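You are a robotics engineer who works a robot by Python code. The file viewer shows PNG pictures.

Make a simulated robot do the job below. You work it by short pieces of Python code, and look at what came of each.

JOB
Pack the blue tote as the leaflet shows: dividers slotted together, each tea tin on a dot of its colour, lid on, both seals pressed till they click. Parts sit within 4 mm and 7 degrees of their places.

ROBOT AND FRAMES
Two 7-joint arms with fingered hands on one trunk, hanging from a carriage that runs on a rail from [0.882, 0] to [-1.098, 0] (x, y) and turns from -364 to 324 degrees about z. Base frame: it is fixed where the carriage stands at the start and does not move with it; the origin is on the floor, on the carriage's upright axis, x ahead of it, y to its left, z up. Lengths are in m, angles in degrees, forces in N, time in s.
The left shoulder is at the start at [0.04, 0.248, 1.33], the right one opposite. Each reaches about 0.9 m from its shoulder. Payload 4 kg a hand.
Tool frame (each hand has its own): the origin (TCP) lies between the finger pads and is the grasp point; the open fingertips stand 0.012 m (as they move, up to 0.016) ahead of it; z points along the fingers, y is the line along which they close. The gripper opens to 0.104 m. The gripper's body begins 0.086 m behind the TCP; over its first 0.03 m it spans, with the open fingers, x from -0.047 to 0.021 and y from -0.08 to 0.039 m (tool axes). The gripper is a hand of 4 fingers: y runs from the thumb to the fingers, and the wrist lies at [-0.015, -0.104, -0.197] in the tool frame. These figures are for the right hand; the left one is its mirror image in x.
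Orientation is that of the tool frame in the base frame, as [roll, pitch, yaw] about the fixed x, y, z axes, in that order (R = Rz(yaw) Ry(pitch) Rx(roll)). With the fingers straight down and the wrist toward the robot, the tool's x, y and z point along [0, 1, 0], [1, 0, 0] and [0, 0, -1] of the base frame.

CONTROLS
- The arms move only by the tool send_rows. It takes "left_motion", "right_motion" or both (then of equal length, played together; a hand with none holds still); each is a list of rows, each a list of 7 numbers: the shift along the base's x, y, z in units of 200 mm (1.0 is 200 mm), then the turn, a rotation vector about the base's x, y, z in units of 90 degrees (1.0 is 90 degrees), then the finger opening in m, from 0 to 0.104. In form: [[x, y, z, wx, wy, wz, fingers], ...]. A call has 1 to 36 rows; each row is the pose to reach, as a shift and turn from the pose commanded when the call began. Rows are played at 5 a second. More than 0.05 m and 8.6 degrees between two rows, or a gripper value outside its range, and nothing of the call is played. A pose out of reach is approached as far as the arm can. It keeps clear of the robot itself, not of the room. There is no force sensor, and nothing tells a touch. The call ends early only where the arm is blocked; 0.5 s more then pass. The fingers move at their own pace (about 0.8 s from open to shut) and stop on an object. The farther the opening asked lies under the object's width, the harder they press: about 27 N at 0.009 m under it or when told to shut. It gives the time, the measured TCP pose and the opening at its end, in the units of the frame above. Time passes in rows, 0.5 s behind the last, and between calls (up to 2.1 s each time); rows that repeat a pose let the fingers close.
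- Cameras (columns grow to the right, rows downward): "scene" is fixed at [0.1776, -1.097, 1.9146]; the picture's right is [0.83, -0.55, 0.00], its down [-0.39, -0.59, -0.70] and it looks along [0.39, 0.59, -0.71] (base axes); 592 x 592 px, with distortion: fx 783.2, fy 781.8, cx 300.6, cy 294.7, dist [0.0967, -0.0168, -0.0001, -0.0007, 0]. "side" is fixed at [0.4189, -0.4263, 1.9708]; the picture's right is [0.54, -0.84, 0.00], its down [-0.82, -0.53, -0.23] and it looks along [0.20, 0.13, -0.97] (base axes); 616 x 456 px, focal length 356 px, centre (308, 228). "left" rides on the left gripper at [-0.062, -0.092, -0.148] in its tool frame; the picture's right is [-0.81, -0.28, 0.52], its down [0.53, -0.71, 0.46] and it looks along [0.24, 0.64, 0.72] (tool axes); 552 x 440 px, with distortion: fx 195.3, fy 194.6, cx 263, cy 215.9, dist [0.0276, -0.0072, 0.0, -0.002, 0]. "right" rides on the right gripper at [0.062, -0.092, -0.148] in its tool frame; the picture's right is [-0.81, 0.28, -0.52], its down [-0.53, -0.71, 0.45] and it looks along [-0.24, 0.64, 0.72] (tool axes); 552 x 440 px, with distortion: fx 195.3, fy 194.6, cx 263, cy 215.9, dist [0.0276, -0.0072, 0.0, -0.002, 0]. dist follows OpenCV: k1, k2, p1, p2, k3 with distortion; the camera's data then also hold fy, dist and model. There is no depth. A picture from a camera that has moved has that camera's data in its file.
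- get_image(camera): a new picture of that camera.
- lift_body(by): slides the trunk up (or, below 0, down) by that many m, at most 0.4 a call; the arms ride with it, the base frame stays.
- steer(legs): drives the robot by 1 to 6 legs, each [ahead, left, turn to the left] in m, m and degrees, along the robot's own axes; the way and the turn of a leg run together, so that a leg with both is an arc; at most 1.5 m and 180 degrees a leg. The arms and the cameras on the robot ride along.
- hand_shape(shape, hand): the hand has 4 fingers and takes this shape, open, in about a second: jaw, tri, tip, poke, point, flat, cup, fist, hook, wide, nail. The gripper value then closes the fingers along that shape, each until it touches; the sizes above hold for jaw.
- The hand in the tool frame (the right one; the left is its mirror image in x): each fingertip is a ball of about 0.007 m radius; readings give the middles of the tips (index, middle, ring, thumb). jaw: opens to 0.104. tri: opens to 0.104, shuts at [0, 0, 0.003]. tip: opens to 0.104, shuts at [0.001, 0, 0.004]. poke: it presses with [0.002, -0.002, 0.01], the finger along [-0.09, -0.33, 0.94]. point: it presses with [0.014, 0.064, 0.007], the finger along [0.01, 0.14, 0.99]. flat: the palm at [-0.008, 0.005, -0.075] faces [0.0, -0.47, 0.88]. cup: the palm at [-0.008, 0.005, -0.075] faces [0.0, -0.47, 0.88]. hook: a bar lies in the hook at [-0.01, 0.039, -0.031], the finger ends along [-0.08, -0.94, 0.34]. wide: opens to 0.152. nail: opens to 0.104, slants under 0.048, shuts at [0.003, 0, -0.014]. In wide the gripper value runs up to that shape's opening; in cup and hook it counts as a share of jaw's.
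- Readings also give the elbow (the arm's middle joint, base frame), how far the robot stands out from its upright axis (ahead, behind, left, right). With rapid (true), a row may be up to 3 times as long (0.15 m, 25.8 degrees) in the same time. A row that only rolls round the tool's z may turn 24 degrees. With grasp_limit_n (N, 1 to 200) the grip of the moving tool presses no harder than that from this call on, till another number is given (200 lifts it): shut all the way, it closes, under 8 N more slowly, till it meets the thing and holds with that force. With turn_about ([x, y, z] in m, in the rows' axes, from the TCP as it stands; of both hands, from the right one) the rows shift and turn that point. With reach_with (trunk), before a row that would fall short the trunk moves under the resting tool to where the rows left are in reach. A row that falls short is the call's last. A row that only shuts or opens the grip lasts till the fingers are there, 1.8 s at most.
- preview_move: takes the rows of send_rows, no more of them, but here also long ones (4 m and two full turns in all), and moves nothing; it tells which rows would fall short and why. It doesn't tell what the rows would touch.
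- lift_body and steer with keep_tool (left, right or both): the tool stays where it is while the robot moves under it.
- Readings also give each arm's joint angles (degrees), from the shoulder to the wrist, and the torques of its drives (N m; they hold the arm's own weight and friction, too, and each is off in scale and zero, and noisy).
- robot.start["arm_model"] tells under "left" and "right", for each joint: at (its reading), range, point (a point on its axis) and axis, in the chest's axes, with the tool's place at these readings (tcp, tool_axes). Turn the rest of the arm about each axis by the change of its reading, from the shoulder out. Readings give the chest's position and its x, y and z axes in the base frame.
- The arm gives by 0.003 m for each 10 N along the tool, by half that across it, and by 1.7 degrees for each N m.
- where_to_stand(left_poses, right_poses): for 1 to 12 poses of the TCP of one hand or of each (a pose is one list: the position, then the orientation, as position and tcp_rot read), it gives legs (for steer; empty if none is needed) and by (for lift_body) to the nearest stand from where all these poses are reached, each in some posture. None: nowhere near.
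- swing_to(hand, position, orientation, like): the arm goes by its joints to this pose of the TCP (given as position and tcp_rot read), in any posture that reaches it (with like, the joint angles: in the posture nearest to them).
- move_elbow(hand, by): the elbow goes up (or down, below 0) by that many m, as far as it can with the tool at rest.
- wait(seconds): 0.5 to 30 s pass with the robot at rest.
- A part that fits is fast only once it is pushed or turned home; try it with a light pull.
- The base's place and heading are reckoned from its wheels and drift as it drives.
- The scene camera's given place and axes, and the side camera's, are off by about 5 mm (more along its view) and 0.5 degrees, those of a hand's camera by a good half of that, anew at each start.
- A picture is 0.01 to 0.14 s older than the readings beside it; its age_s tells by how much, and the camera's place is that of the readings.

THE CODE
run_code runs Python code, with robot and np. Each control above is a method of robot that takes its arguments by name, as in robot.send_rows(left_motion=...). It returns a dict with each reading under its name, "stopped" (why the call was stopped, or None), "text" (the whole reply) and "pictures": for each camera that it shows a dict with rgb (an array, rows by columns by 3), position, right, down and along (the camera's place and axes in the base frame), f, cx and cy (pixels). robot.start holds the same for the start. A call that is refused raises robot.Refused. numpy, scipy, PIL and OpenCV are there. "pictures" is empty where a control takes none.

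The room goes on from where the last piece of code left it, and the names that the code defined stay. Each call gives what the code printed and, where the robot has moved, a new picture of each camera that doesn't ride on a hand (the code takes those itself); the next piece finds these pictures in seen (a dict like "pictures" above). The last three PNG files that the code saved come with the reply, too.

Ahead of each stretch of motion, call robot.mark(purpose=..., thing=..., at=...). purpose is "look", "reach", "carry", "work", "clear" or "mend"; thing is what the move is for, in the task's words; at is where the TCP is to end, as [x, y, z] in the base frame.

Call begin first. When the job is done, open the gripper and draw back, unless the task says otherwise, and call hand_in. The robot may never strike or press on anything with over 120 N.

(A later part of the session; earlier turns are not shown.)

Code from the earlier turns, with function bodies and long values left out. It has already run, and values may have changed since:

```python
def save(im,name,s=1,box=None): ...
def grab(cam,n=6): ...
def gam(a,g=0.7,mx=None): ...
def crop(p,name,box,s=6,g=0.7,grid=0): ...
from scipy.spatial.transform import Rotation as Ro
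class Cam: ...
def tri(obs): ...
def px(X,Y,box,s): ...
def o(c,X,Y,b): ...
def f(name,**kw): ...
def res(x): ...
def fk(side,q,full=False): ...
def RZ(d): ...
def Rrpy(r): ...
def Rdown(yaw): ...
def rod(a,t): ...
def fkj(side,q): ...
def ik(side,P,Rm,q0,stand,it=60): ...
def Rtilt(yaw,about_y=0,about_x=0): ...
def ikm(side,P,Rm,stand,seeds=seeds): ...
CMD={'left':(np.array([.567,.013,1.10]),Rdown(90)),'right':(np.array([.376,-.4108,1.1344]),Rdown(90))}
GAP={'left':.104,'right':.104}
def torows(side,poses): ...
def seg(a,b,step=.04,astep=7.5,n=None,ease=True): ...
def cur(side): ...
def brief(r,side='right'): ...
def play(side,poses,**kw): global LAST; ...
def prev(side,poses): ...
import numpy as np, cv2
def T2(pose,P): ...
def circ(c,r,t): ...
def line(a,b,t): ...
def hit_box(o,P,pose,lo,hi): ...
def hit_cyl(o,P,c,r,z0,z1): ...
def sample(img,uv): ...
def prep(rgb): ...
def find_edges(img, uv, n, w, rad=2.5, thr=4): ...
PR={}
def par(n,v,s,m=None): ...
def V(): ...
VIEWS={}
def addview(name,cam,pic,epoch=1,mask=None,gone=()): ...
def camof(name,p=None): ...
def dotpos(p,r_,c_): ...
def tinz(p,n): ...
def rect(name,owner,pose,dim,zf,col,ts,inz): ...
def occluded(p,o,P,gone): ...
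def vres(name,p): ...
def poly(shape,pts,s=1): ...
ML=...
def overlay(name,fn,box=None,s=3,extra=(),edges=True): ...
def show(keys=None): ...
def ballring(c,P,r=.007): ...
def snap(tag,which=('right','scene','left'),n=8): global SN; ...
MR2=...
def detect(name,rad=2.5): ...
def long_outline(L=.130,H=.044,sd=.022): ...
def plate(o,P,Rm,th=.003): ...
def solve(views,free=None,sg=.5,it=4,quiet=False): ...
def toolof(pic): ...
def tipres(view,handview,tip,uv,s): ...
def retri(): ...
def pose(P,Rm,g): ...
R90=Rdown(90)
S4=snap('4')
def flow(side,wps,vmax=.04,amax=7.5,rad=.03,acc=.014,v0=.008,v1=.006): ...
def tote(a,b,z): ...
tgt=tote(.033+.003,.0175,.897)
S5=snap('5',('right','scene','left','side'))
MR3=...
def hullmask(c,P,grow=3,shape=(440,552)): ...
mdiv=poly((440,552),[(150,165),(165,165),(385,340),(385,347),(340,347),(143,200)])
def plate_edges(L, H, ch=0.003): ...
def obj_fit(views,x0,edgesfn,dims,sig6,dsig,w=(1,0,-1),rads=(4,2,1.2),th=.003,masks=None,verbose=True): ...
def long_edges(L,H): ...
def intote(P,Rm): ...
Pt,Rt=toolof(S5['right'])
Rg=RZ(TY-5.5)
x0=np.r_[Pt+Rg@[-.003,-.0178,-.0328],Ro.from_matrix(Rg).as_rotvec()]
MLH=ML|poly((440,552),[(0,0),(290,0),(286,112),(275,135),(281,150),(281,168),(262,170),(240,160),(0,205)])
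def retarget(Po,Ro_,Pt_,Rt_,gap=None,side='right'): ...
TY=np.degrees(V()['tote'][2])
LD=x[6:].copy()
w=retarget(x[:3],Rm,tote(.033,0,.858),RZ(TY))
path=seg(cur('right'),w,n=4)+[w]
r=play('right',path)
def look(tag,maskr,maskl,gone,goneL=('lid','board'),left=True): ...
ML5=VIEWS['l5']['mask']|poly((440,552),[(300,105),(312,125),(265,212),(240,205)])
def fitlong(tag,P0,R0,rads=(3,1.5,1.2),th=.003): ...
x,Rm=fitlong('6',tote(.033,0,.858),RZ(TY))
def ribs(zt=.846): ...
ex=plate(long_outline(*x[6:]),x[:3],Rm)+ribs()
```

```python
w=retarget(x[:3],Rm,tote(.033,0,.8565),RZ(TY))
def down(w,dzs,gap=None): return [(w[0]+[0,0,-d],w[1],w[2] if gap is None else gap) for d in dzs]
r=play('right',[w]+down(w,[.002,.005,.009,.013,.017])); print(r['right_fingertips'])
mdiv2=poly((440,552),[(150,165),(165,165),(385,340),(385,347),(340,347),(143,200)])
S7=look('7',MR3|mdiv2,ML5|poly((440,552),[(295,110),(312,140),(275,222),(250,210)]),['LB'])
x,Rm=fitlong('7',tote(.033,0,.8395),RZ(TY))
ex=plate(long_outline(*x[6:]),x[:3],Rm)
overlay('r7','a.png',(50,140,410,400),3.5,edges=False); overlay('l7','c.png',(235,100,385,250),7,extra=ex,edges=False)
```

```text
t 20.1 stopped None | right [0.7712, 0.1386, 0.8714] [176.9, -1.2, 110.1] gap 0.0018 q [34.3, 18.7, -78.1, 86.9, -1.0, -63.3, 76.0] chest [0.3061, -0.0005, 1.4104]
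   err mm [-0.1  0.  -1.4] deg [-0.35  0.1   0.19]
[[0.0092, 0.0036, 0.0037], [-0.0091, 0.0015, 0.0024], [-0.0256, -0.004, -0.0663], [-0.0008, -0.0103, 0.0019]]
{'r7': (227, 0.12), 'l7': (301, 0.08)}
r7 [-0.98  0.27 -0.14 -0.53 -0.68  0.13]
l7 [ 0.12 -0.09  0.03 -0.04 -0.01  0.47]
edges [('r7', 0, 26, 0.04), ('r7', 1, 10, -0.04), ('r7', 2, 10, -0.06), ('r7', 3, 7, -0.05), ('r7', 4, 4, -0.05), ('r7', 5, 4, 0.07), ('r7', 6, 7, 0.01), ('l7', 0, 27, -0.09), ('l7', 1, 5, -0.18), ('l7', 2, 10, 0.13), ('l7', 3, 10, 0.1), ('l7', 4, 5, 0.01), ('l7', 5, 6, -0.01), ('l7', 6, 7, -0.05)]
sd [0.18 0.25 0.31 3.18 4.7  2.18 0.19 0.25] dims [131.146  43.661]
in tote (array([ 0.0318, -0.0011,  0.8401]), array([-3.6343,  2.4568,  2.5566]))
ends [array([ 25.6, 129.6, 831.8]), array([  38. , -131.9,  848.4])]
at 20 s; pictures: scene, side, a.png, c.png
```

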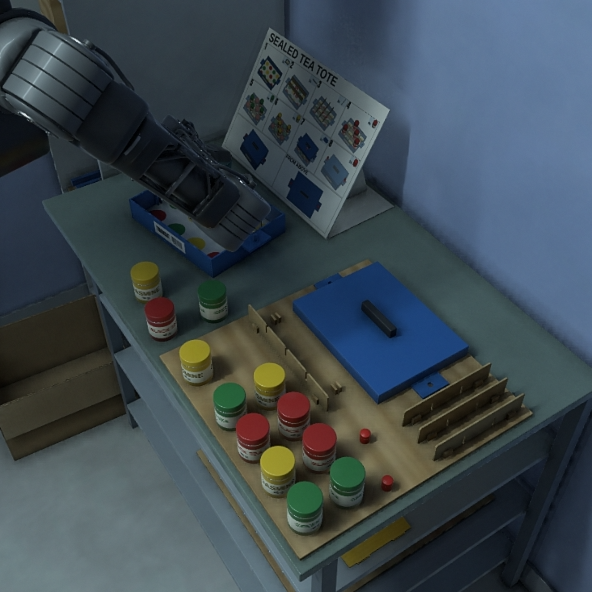

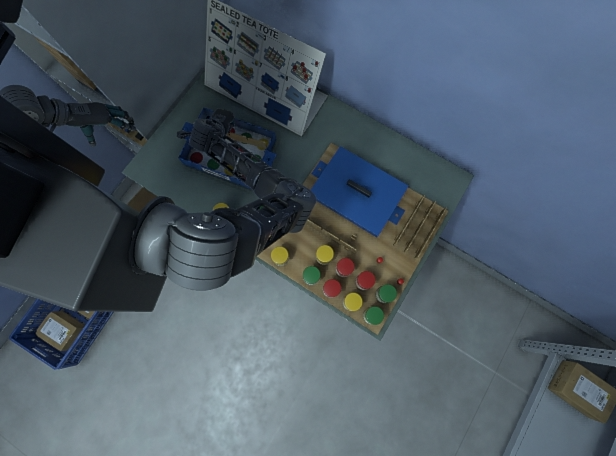

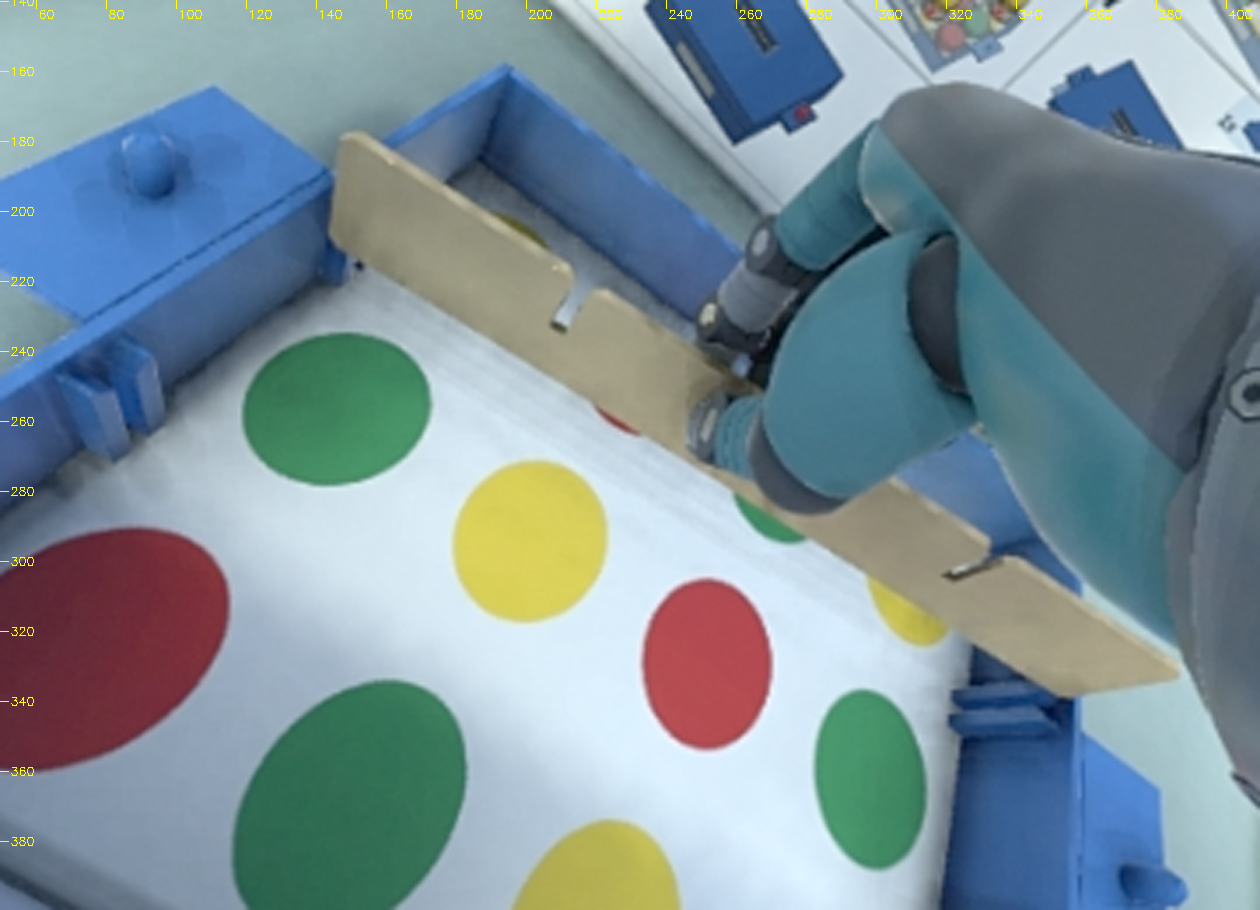

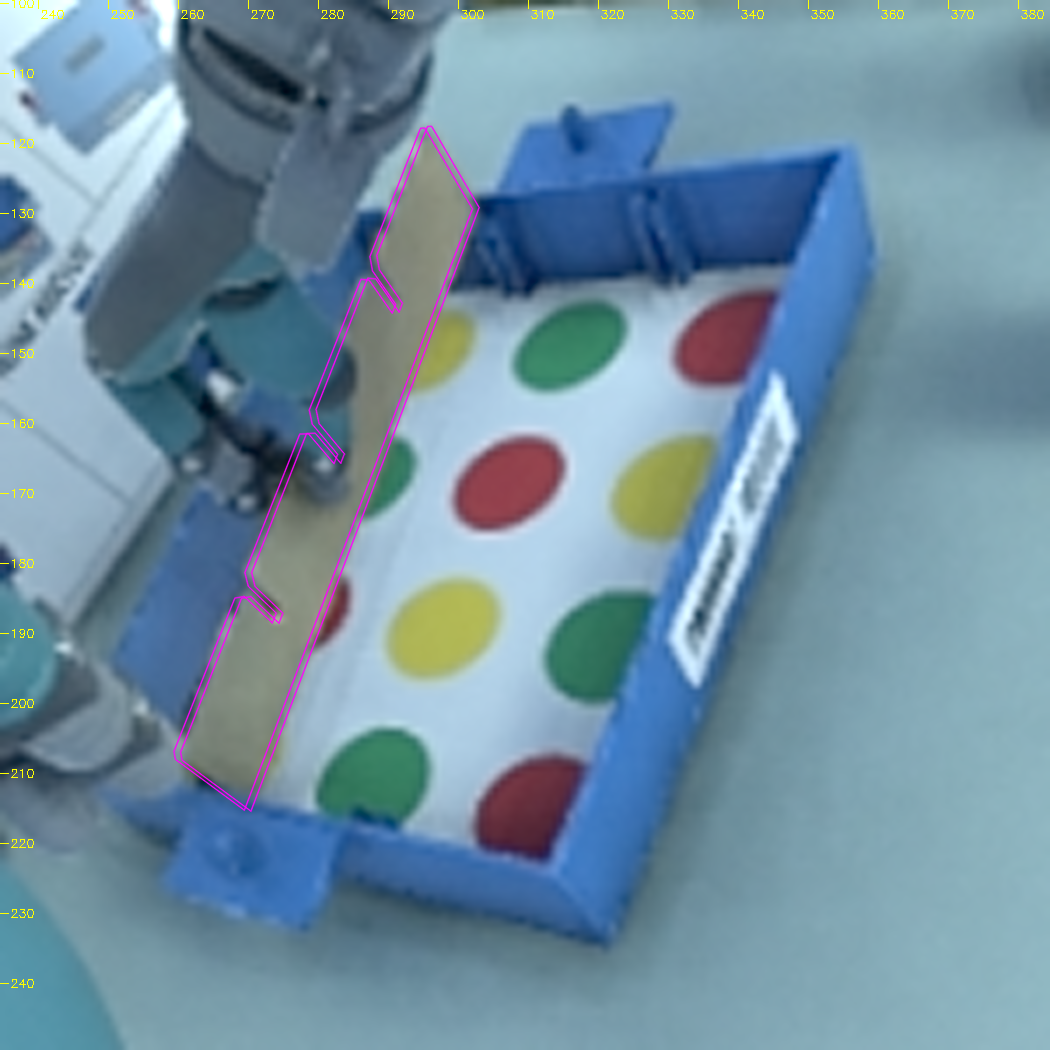

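```python
def truetool(tag):
    c=camof(tag); c0=VIEWS[tag]['C'].adj(V()['c_right']); P,Rt=toolof(VIEWS[tag]['C'])
    D=c.R@c0.R.T; return c.t+D@(P-c0.t),D@Rt
for t_ in('r5','r6','r7'): P,Rt=truetool(t_); print(t_,intote(P,Rt@Rdown(90).T))
robot.mark(purpose='mend',thing='long divider',at=list(tote(.036,.0175,.838)))
Rl=RZ(TY)@Rrpy([0,0,2.5])
w=retarget(x[:3],Rm,tote(.032,-.0003,.8515),Rl)
r=play('right',seg(cur('right'),w,n=3)+[w]); print(r['right_fingertips'])
ML7=VIEWS['l7']['mask']; mdiv3=poly((440,552),[(142,165),(165,165),(390,330),(390,347),(340,347),(138,215)])
S8=look('8',MR3|mdiv3,ML7,['LB'])
x,Rm=fitlong('8',tote(.032,0,.8515),Rl,rads=(5,3,1.5,1.2))
ex=plate(long_outline(*x[6:]),x[:3],Rm)
inner=[(np.array([tote(-.099,s_*.132,.8534),tote(.099,s_*.132,.8534)]),(255,255,0)) for s_ in(1,-1)]
overlay('r8','a.png',(30,150,190,310),8,extra=inner,edges=False); overlay('r8','b.png',(280,260,420,410),8,extra=inner,edges=False); overlay('l8','c.png',(235,100,385,250),7,extra=ex,edges=False)
```

```text
r5 (array([0.0363, 0.017 , 0.898 ]), array([ 0.0485,  0.1264, -0.0841]))
r6 (array([0.035 , 0.0181, 0.8911]), array([ 1.258 , -3.2684,  8.4586]))
r7 (array([0.0346, 0.019 , 0.8725]), array([ 1.2334, -3.201 ,  8.3822]))
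t 21.3 stopped None | right [0.7706, 0.1378, 0.885] [174.2, -5.0, 110.0] gap 0.0018 q [32.9, 21.5, -77.0, 90.9, -3.9, -61.1, 79.0] chest [0.3061, -0.0006, 1.4104]
   err mm [ 0.1  0.8 -0.5] deg [0.02 0.35 0.09]
[[0.0088, 0.003, 0.0034], [-0.0091, 0.0015, 0.0024], [-0.0256, -0.004, -0.0663], [-0.0008, -0.0103, 0.0019]]
{'r8': (221, 0.13), 'l8': (301, 0.09)}
r8 [ 0.19  0.76  0.01 -0.53 -0.37 -0.77]
l8 [ 0.05 -0.06 -0.11 -0.14 -0.04  0.28]
edges [('r8', 0, 18, -0.01), ('r8', 1, 10, -0.01), ('r8', 2, 10, -0.01), ('r8', 3, 9, -0.01), ('r8', 4, 4, -0.01), ('r8', 5, 3, -0.01), ('r8', 6, 10, 0.0), ('l8', 0, 21, -0.07), ('l8', 2, 10, 0.12), ('l8', 3, 10, 0.03), ('l8', 4, 5, -0.15), ('l8', 5, 3, -0.23), ('l8', 6, 7, -0.07)]
sd [0.21 0.35 0.36 4.2  4.78 3.11 0.19 0.25] dims [131.0855  43.7267]
in tote (array([0.0324, 0.0002, 0.8516]), array([1.6817, 0.1613, 2.4341]))
ends [array([ 26.9, 131.1, 855.4]), array([  38. , -130.7,  847.7])]
at 21 s; pictures: scene, side, a.png, b.png, c.png
```

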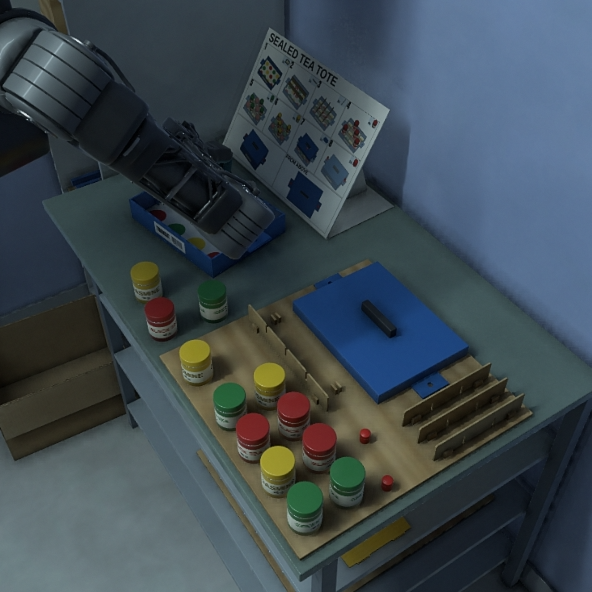

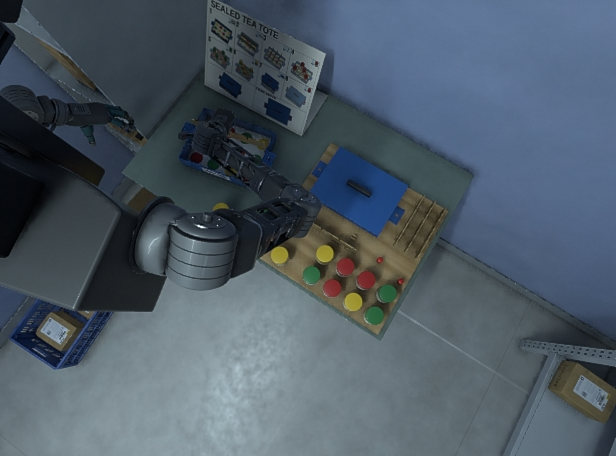

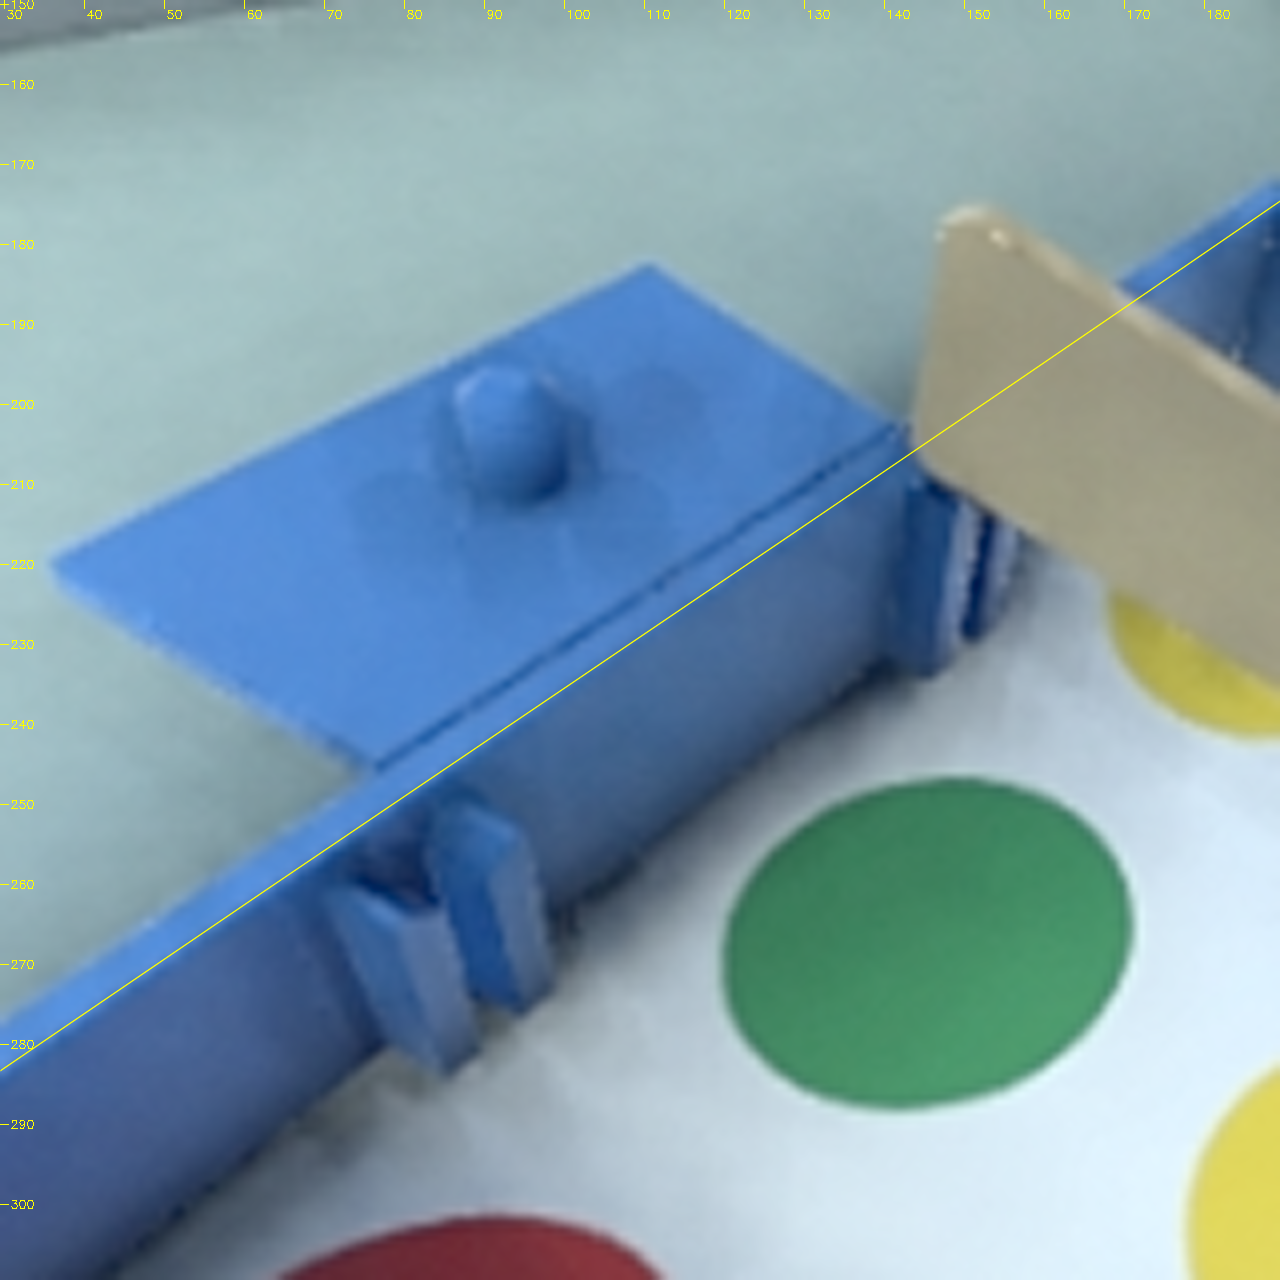

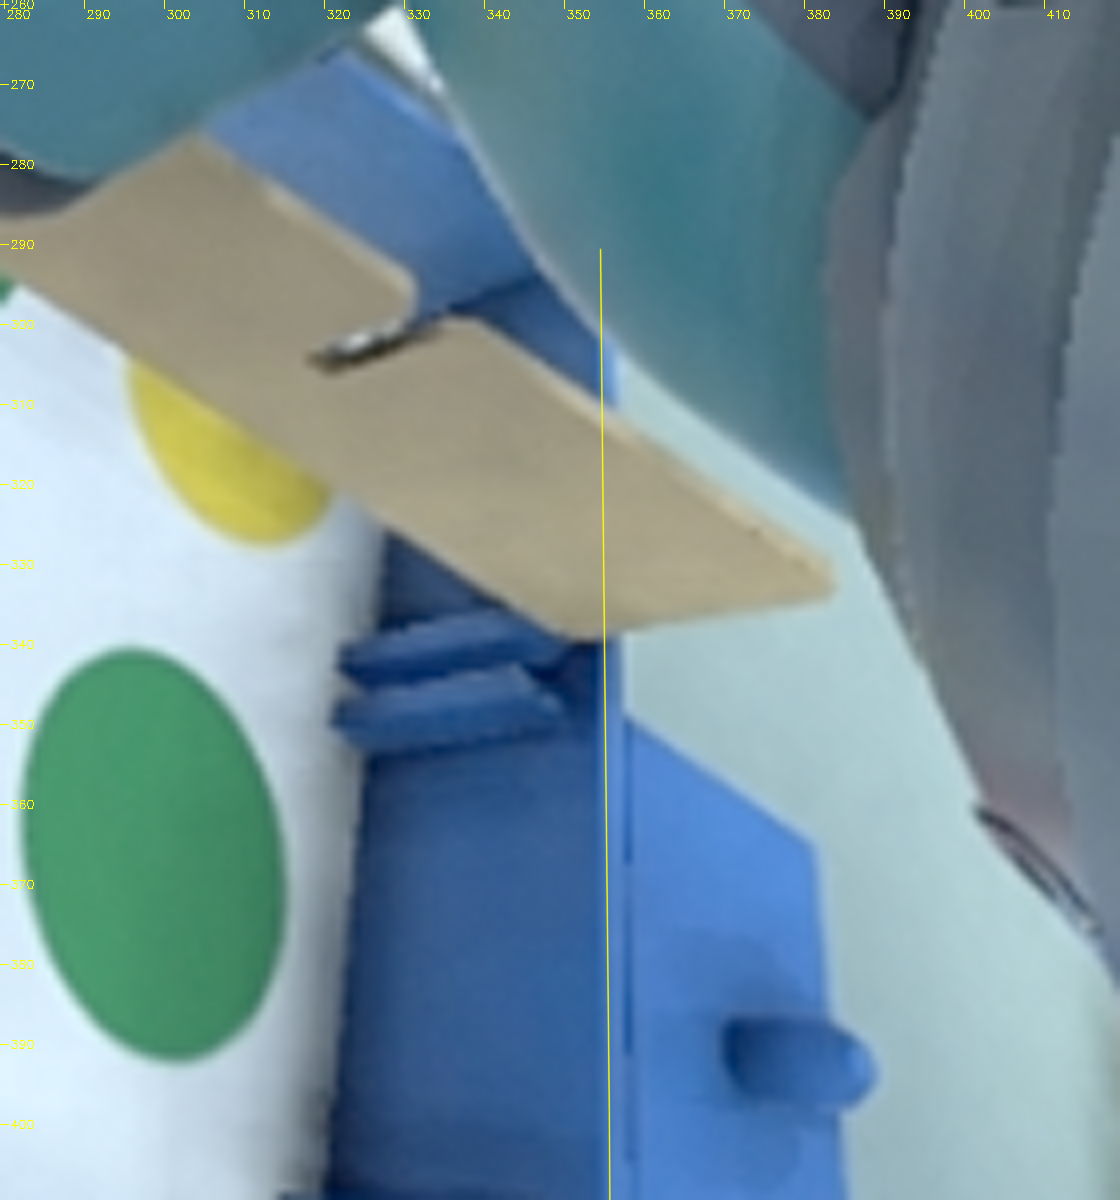

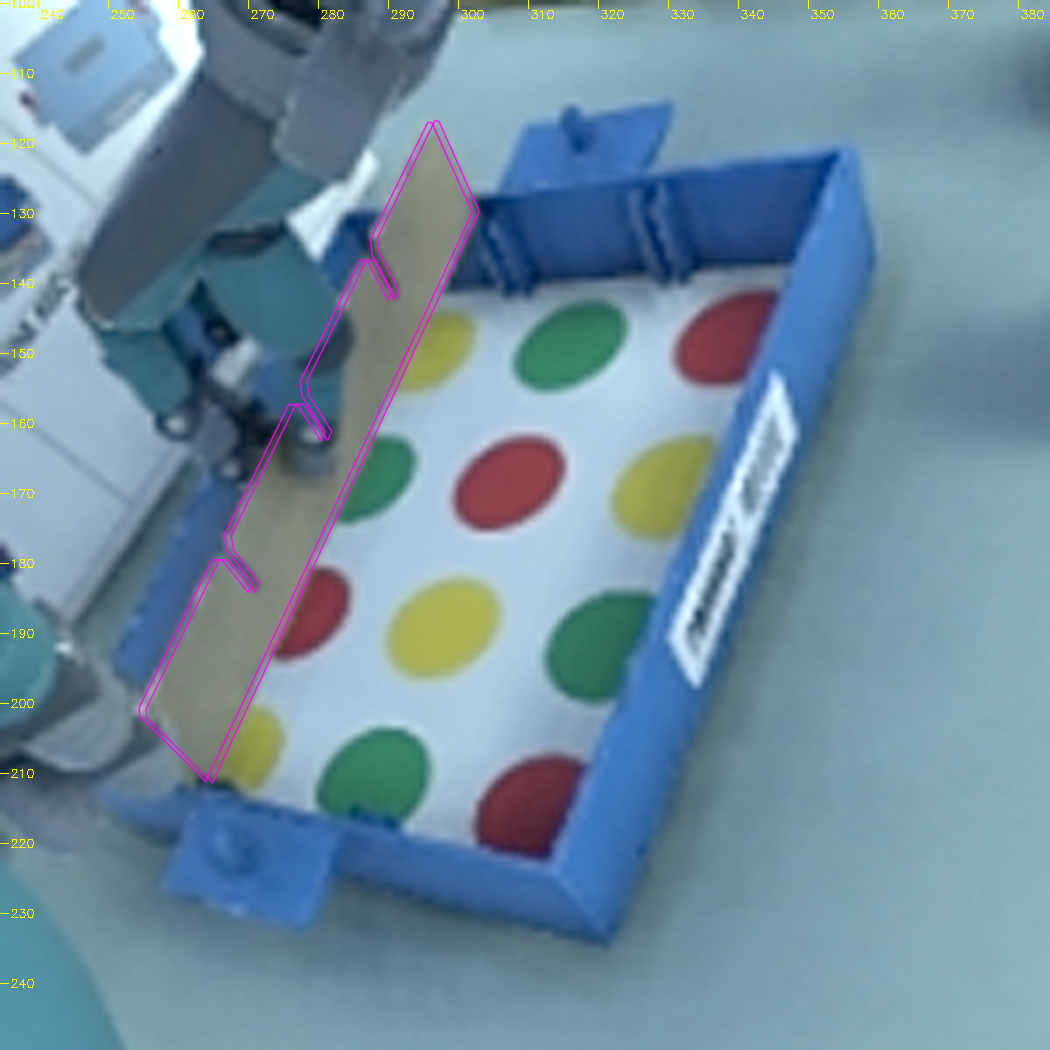

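```python
w1=retarget(x[:3],Rm,x[:3]+[0,0,.0025],Rm)
Rl=RZ(TY)@Rrpy([1.2,0,0])
w=retarget(x[:3],Rm,tote(.033,0,.853),Rl)
r=play('right',[w1]+seg(w1,w,n=2)+[w]); print(r['right_fingertips'])
S9=look('9',MR3|mdiv3,ML7,['LB'])
x,Rm=fitlong('9',tote(.033,0,.853),Rl,rads=(5,3,1.5,1.2))
P,Rt=truetool('r9'); print(intote(P,Rt@Rdown(90).T))
overlay('r9','a.png',(50,140,410,400),3.5,edges=False)
```

```text
t 22.2 stopped None | right [0.7709, 0.1386, 0.887] [173.9, -4.6, 107.3] gap 0.0017 q [33.1, 20.8, -77.5, 90.8, -4.8, -63.6, 81.6] chest [0.3063, -0.0007, 1.4106]
   err mm [-0.8  1.3  0.3] deg [ 0.18  0.2  -0.2 ]
[[0.0088, 0.003, 0.0034], [-0.0091, 0.0015, 0.0024], [-0.0256, -0.004, -0.0663], [-0.0008, -0.0103, 0.0019]]
{'r9': (223, 0.11), 'l9': (304, 0.09)}
r9 [-0.59 -0.35 -0.71 -0.21 -0.45 -0.24]
l9 [ 0.11 -0.   -0.13 -0.22  0.1   0.17]
edges [('r9', 0, 19, 0.01), ('r9', 1, 10, 0.02), ('r9', 2, 10, -0.03), ('r9', 3, 10, 0.02), ('r9', 4, 4, 0.0), ('r9', 5, 3, 0.04), ('r9', 6, 10, -0.03), ('l9', 0, 22, -0.0), ('l9', 2, 10, 0.08), ('l9', 3, 10, 0.04), ('l9', 4, 7, -0.08), ('l9', 5, 3, 0.12), ('l9', 6, 7, -0.02)]
sd [0.21 0.33 0.35 3.86 4.96 2.94 0.19 0.25] dims [131.1392  43.4789]
in tote (array([0.0324, 0.0015, 0.8526]), array([4.2304, 0.5311, 0.3936]))
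ends [array([ 31.6, 132.3, 862.3]), array([  33.2, -129.3,  842.9])]
(array([0.0349, 0.0173, 0.8875]), array([ 4.7065, -6.1505,  5.1653]))
at 22 s; pictures: scene, side, a.png
```

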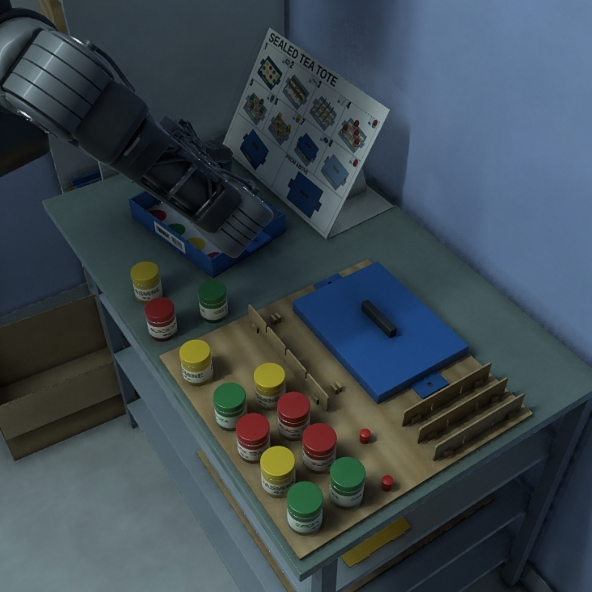

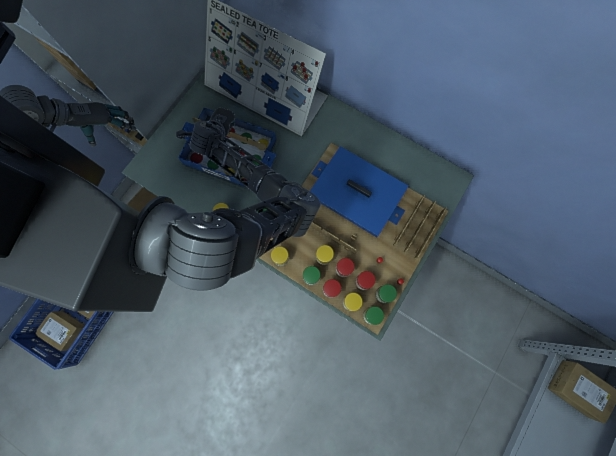

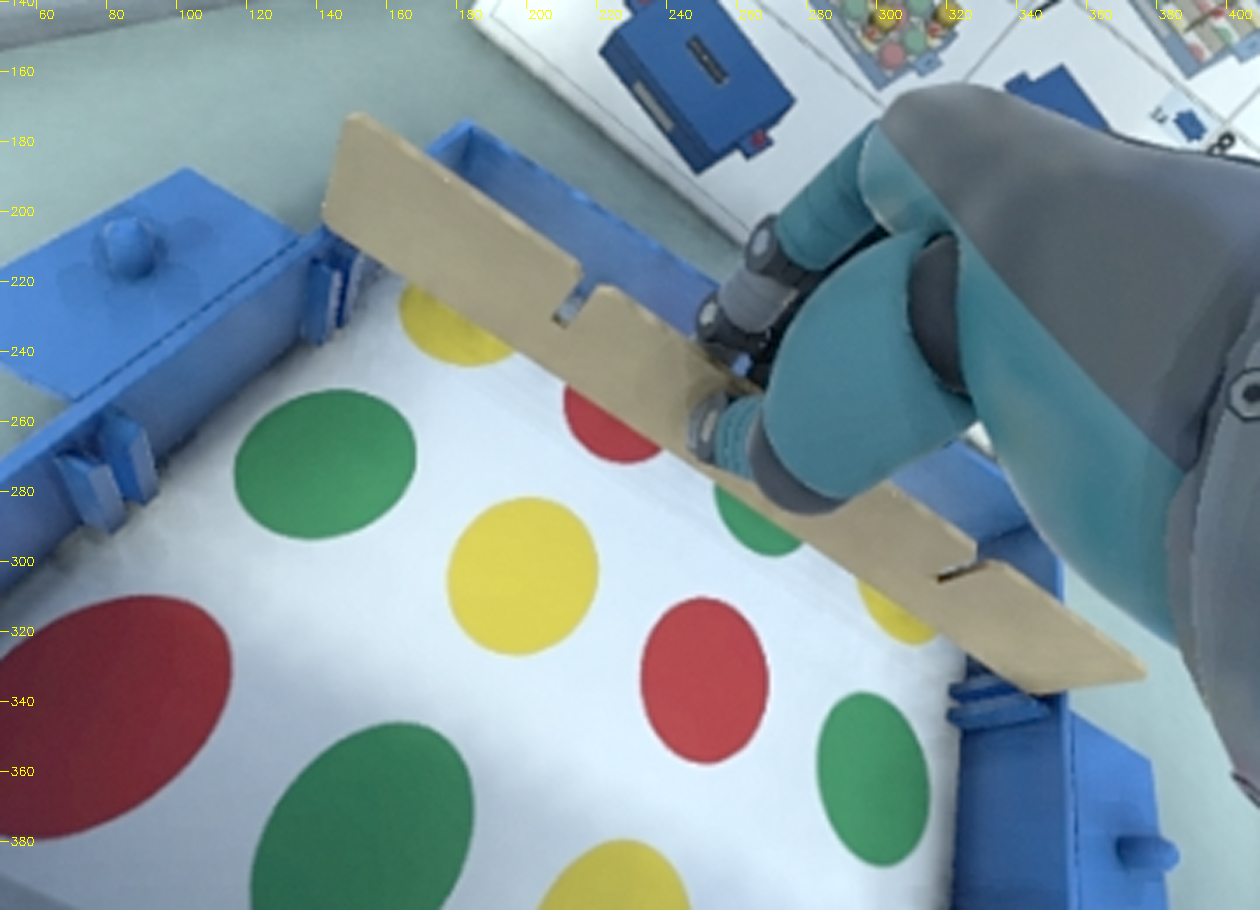

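```python
w1=retarget(x[:3],Rm,tote(.0331,0,.852),RZ(TY)@Rrpy([3.8,0,-.1]))
w2=retarget(x[:3],Rm,tote(.0331,-.0003,.846),RZ(TY)@Rrpy([1.5,0,-.1]))
w=retarget(x[:3],Rm,tote(.0331,-.0002,.841),RZ(TY)@Rrpy([.3,0,-.1]))
r=play('right',[w1]+seg(w1,w2,n=3)+seg(w2,w,n=2)); print(r['right_fingertips'])
S10=look('10',MR3|mdiv3,ML7,['LB'])
x,Rm=fitlong('10',tote(.033,0,.841),RZ(TY),rads=(5,3,1.5,1.2))
P,Rt=truetool('r10'); print(intote(P,Rt@Rdown(90).T))
overlay('r10','a.png',(50,140,410,400),3.5,edges=False)
```

```text
t 23.7 stopped None | right [0.7727, 0.1376, 0.8734] [173.3, -0.4, 107.2] gap 0.0017 q [33.1, 18.1, -78.7, 87.2, -7.1, -65.8, 80.6] chest [0.3061, -0.0007, 1.4105]
   err mm [ 0.6 -0.4 -0.6] deg [ 0.09 -0.29  0.15]
[[0.0088, 0.003, 0.0034], [-0.0091, 0.0015, 0.0024], [-0.0256, -0.004, -0.0663], [-0.0008, -0.0103, 0.0019]]
{'r10': (218, 0.13), 'l10': (302, 0.09)}
r10 [-0.37  1.36  0.68 -0.42 -0.05 -0.64]
l10 [ 0.03  0.08 -0.17 -0.23  0.14  0.26]
edges [('r10', 0, 20, 0.04), ('r10', 1, 10, -0.02), ('r10', 2, 10, -0.07), ('r10', 3, 10, -0.0), ('r10', 4, 4, -0.06), ('r10', 5, 3, 0.07), ('r10', 6, 10, 0.01), ('l10', 0, 20, 0.01), ('l10', 1, 2, 0.06), ('l10', 2, 10, 0.13), ('l10', 3, 10, 0.13), ('l10', 4, 5, 0.14), ('l10', 5, 5, -0.05), ('l10', 6, 7, -0.1)]
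sd [0.22 0.28 0.34 3.54 5.09 2.69 0.19 0.26] dims [131.1504  43.4923]
in tote (array([ 0.0331, -0.0007,  0.8404]), array([ 0.3577, -0.4008, -0.093 ]))
ends [array([ 33.3, 130.4, 841.2]), array([  32.9, -131.9,  839.6])]
(array([0.0351, 0.0174, 0.8741]), array([ 0.4754, -6.6729,  5.5248]))
at 24 s; pictures: scene, side, a.png
```

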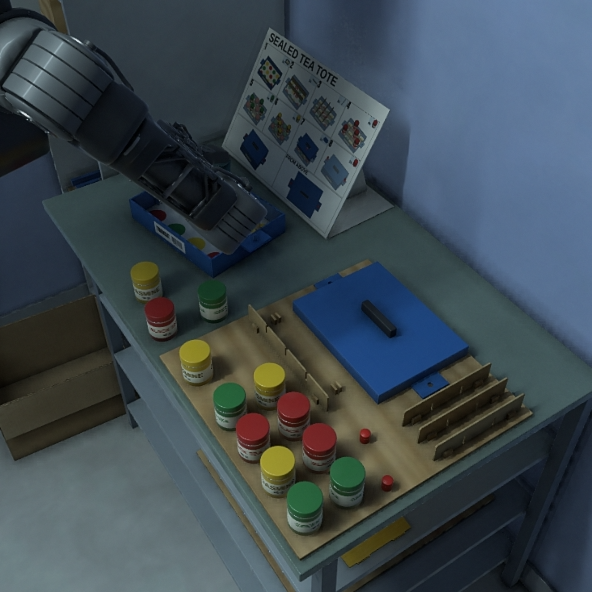

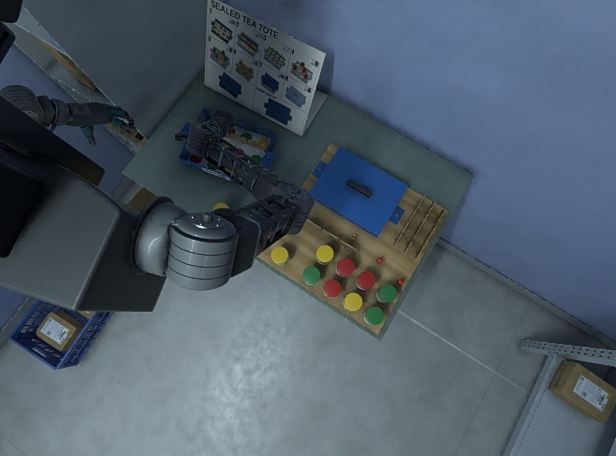

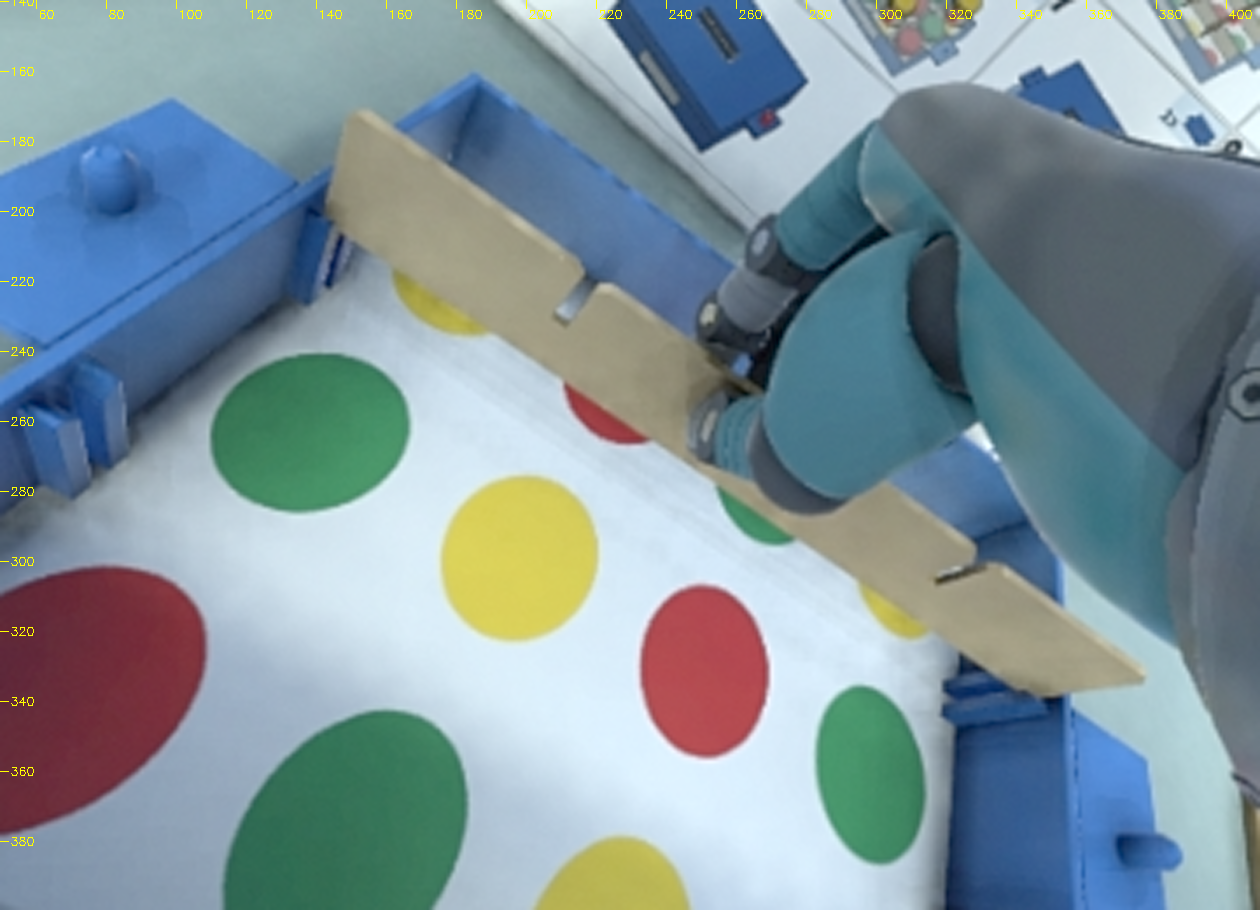

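```python
robot.mark(purpose='carry',thing='long divider',at=list(tote(.035,.0175,.839)))
w=retarget(x[:3],Rm,tote(.033,0,.8055),RZ(TY))
a=cur('right'); path=[seg(a,w,n=100)[i] for i in(14,34,56,76,91,99)]
r=play('right',path); print(r['right_fingertips'])
S11=look('11',MR3|mdiv3,ML7|poly((440,552),[(295,110),(315,145),(280,222),(250,210)]),['LB'])
x,Rm=fitlong('11',tote(.033,0,.806),RZ(TY),rads=(3,1.5,1.2))
overlay('r11','a.png',(50,100,410,400),3.5,edges=False); overlay('l11','c.png',(235,100,385,250),7,edges=False)
```

```text
t 25.3 stopped None | right [0.7714, 0.1383, 0.8393] [173.9, -0.2, 107.2] gap 0.0017 q [31.7, 15.4, -79.1, 80.1, -9.3, -61.5, 82.1] chest [0.3061, -0.0007, 1.4105]
   err mm [-0.6 -0.6  0.3] deg [ 0.15 -0.1   0.06]
[[0.009, 0.0046, 0.0029], [-0.0091, 0.0015, 0.0024], [-0.0256, -0.004, -0.0663], [-0.0008, -0.0103, 0.0019]]
{'r11': (196, 0.15), 'l11': (269, 0.09)}
r11 [-0.21  0.34 -0.12 -0.07  0.21  0.15]
l11 [ 0.05 -0.   -0.09 -0.21  0.08  0.21]
edges [('r11', 0, 33, 0.01), ('r11', 2, 9, 0.1), ('r11', 3, 9, -0.15), ('r11', 6, 5, -0.01), ('l11', 0, 38, -0.05), ('l11', 2, 9, -0.03), ('l11', 3, 2, 0.17), ('l11', 5, 2, -0.07), ('l11', 6, 4, 0.3)]
sd [0.76 1.09 0.88 5.05 6.79 3.72 0.2  0.27] dims [131.1437  43.708 ]
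in tote (array([0.0346, 0.0006, 0.8041]), array([-0.088 ,  0.5755,  0.1131]))
ends [array([ 34.4, 131.7, 803.9]), array([  34.9, -130.6,  804.3])]
at 25 s; pictures: scene, side, a.png, c.png
```

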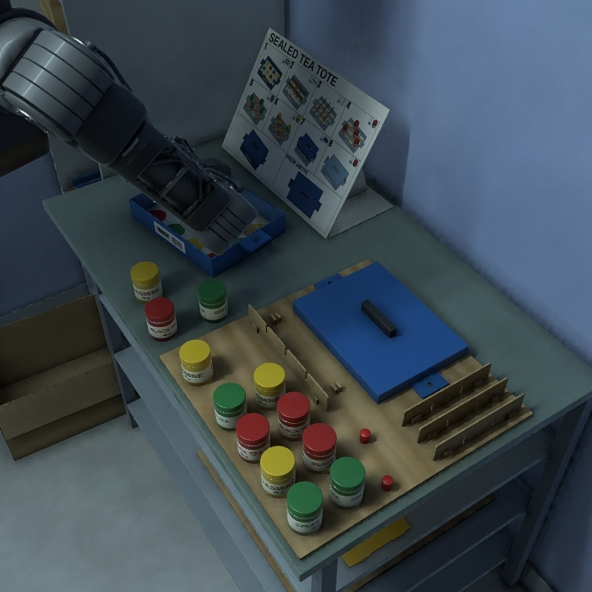

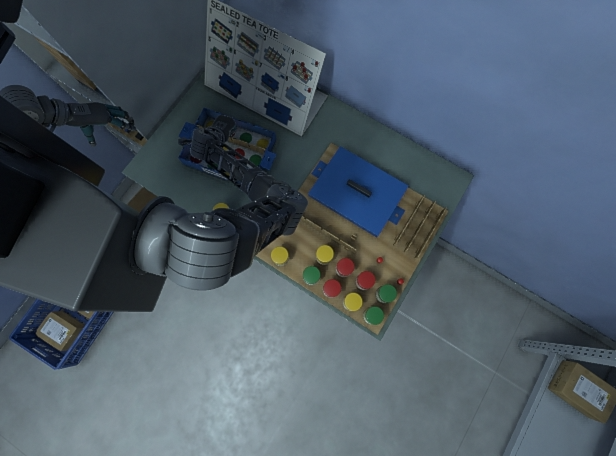

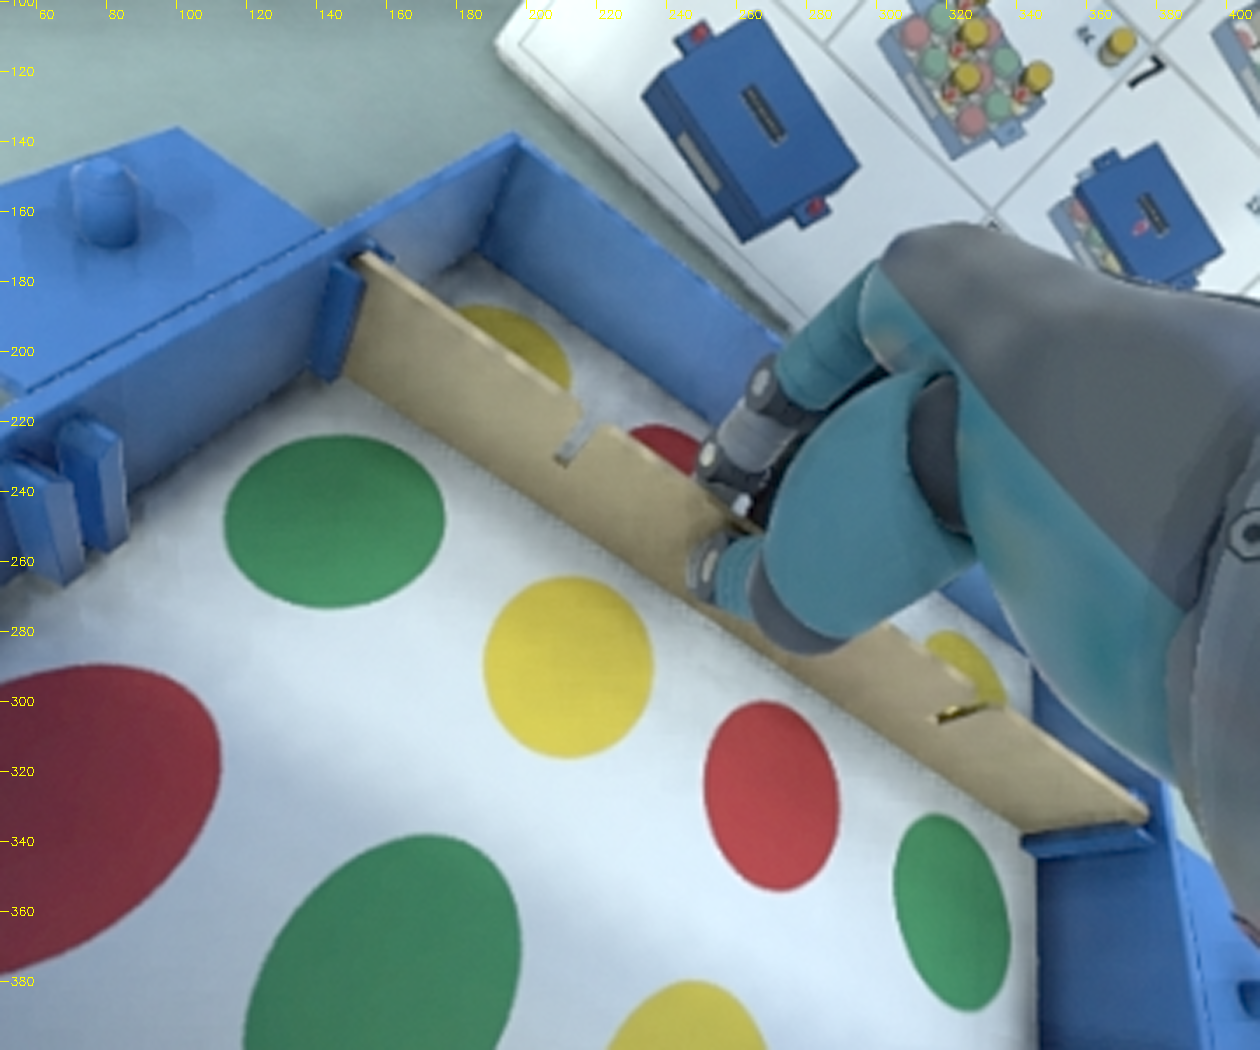

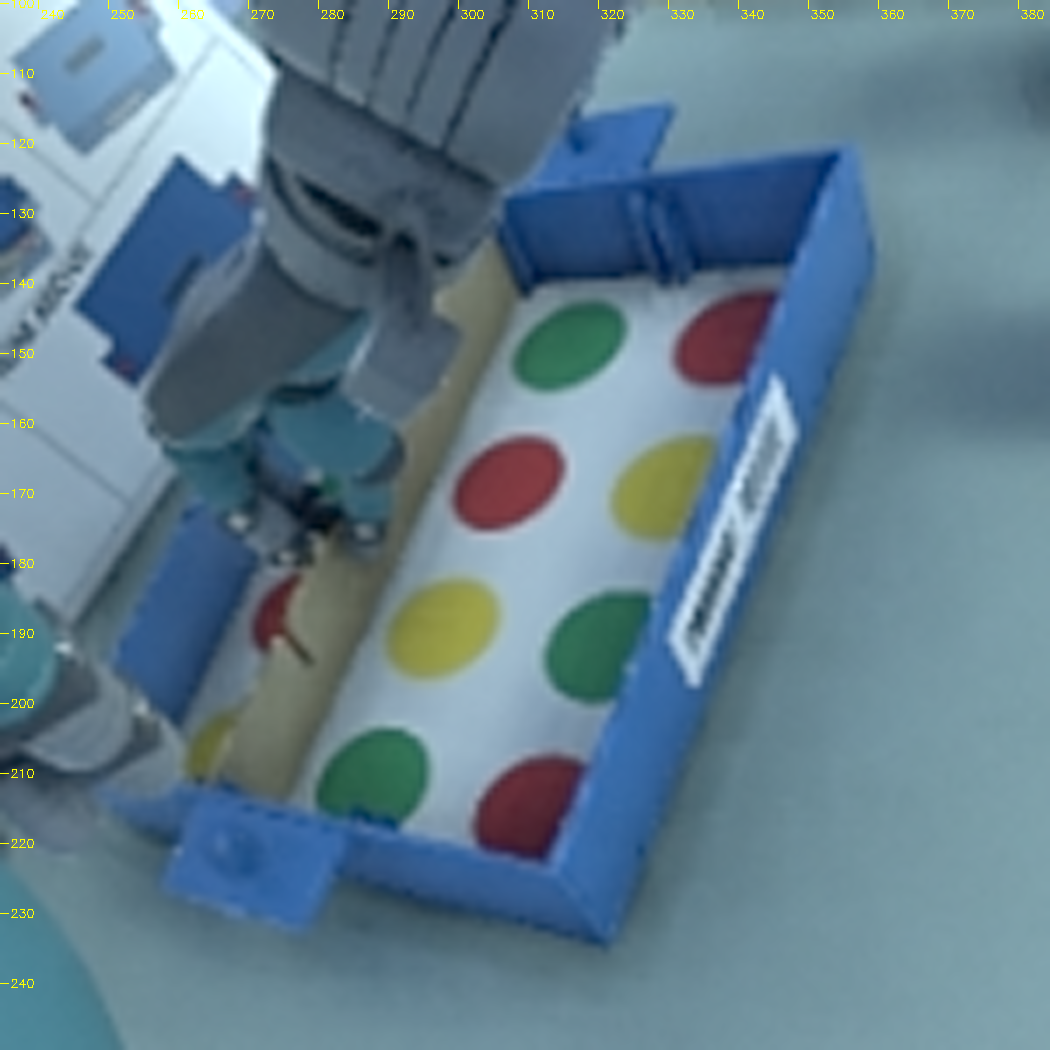

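```python
P,Rc,_=cur('right')
robot.mark(purpose='clear',thing='long divider',at=list(P+[0,0,.05]))
r=play('right',[(P,Rc,.024)])
robot.mark(purpose='reach',thing='second long divider',at=[.669,-.299,.842])
path=flow('right',[(P+[0,0,.06],Rc,.024),([.669,-.299,.90],R90,.024),([.669,-.299,.866],R90,.022)],vmax=.04,rad=.025)
r=play('right',path); print(r['right_fingertips'])
S12=snap('12')
addview('r12','right',S12['right'],1,MR2,gone=['LB'])
for rad in (3,1.5):
    detect('r12',rad); solve(['r12'],free=['n_r12'])
print(PR['n_r12']['v']*1000, truetool('r12')[0])
zb=V()['zt'][0]+V()['bdim'][2]
overlay('r12','a.png',(100,150,420,370),4,extra=plate(long_outline(.131,.0435),np.array([.6675,-.3165,zb]),np.eye(3)),edges=False)
crop(S12['left'],'c.png',(235,100,385,250),7)
```

```text
t 26.5 stopped None | right [0.7716, 0.1382, 0.8394] [173.9, -0.2, 107.2] gap 0.023 q [31.7, 15.5, -79.1, 80.1, -9.3, -61.5, 82.1] chest [0.3061, -0.0007, 1.4105]
   err mm [-0.4 -0.7  0.4] deg [ 0.15 -0.1   0.06]
t 30.1 stopped None | right [0.6696, -0.2987, 0.8649] [180.0, -0.1, 89.8] gap 0.0227 q [6.8, 81.7, -75.9, 120.5, -20.5, -49.2, 116.4] chest [0.3061, -0.0006, 1.4105]
   err mm [ 0.6  0.3 -1.1] deg [ 0.1 -0.  -0.2]
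[[0.0085, 0.0184, 0.0037], [-0.0099, 0.0191, 0.0037], [-0.025, -0.0073, -0.0559], [-0.0004, -0.0187, 0.0025]]
{'r12': (130, 0.07)}
{'r12': (126, 0.07)}
[-0.1272  0.3598 -0.0658  0.4341 -0.9545  0.6805] [ 0.6695 -0.2988  0.8655]
at 30 s; pictures: scene, side, a.png, c.png
```

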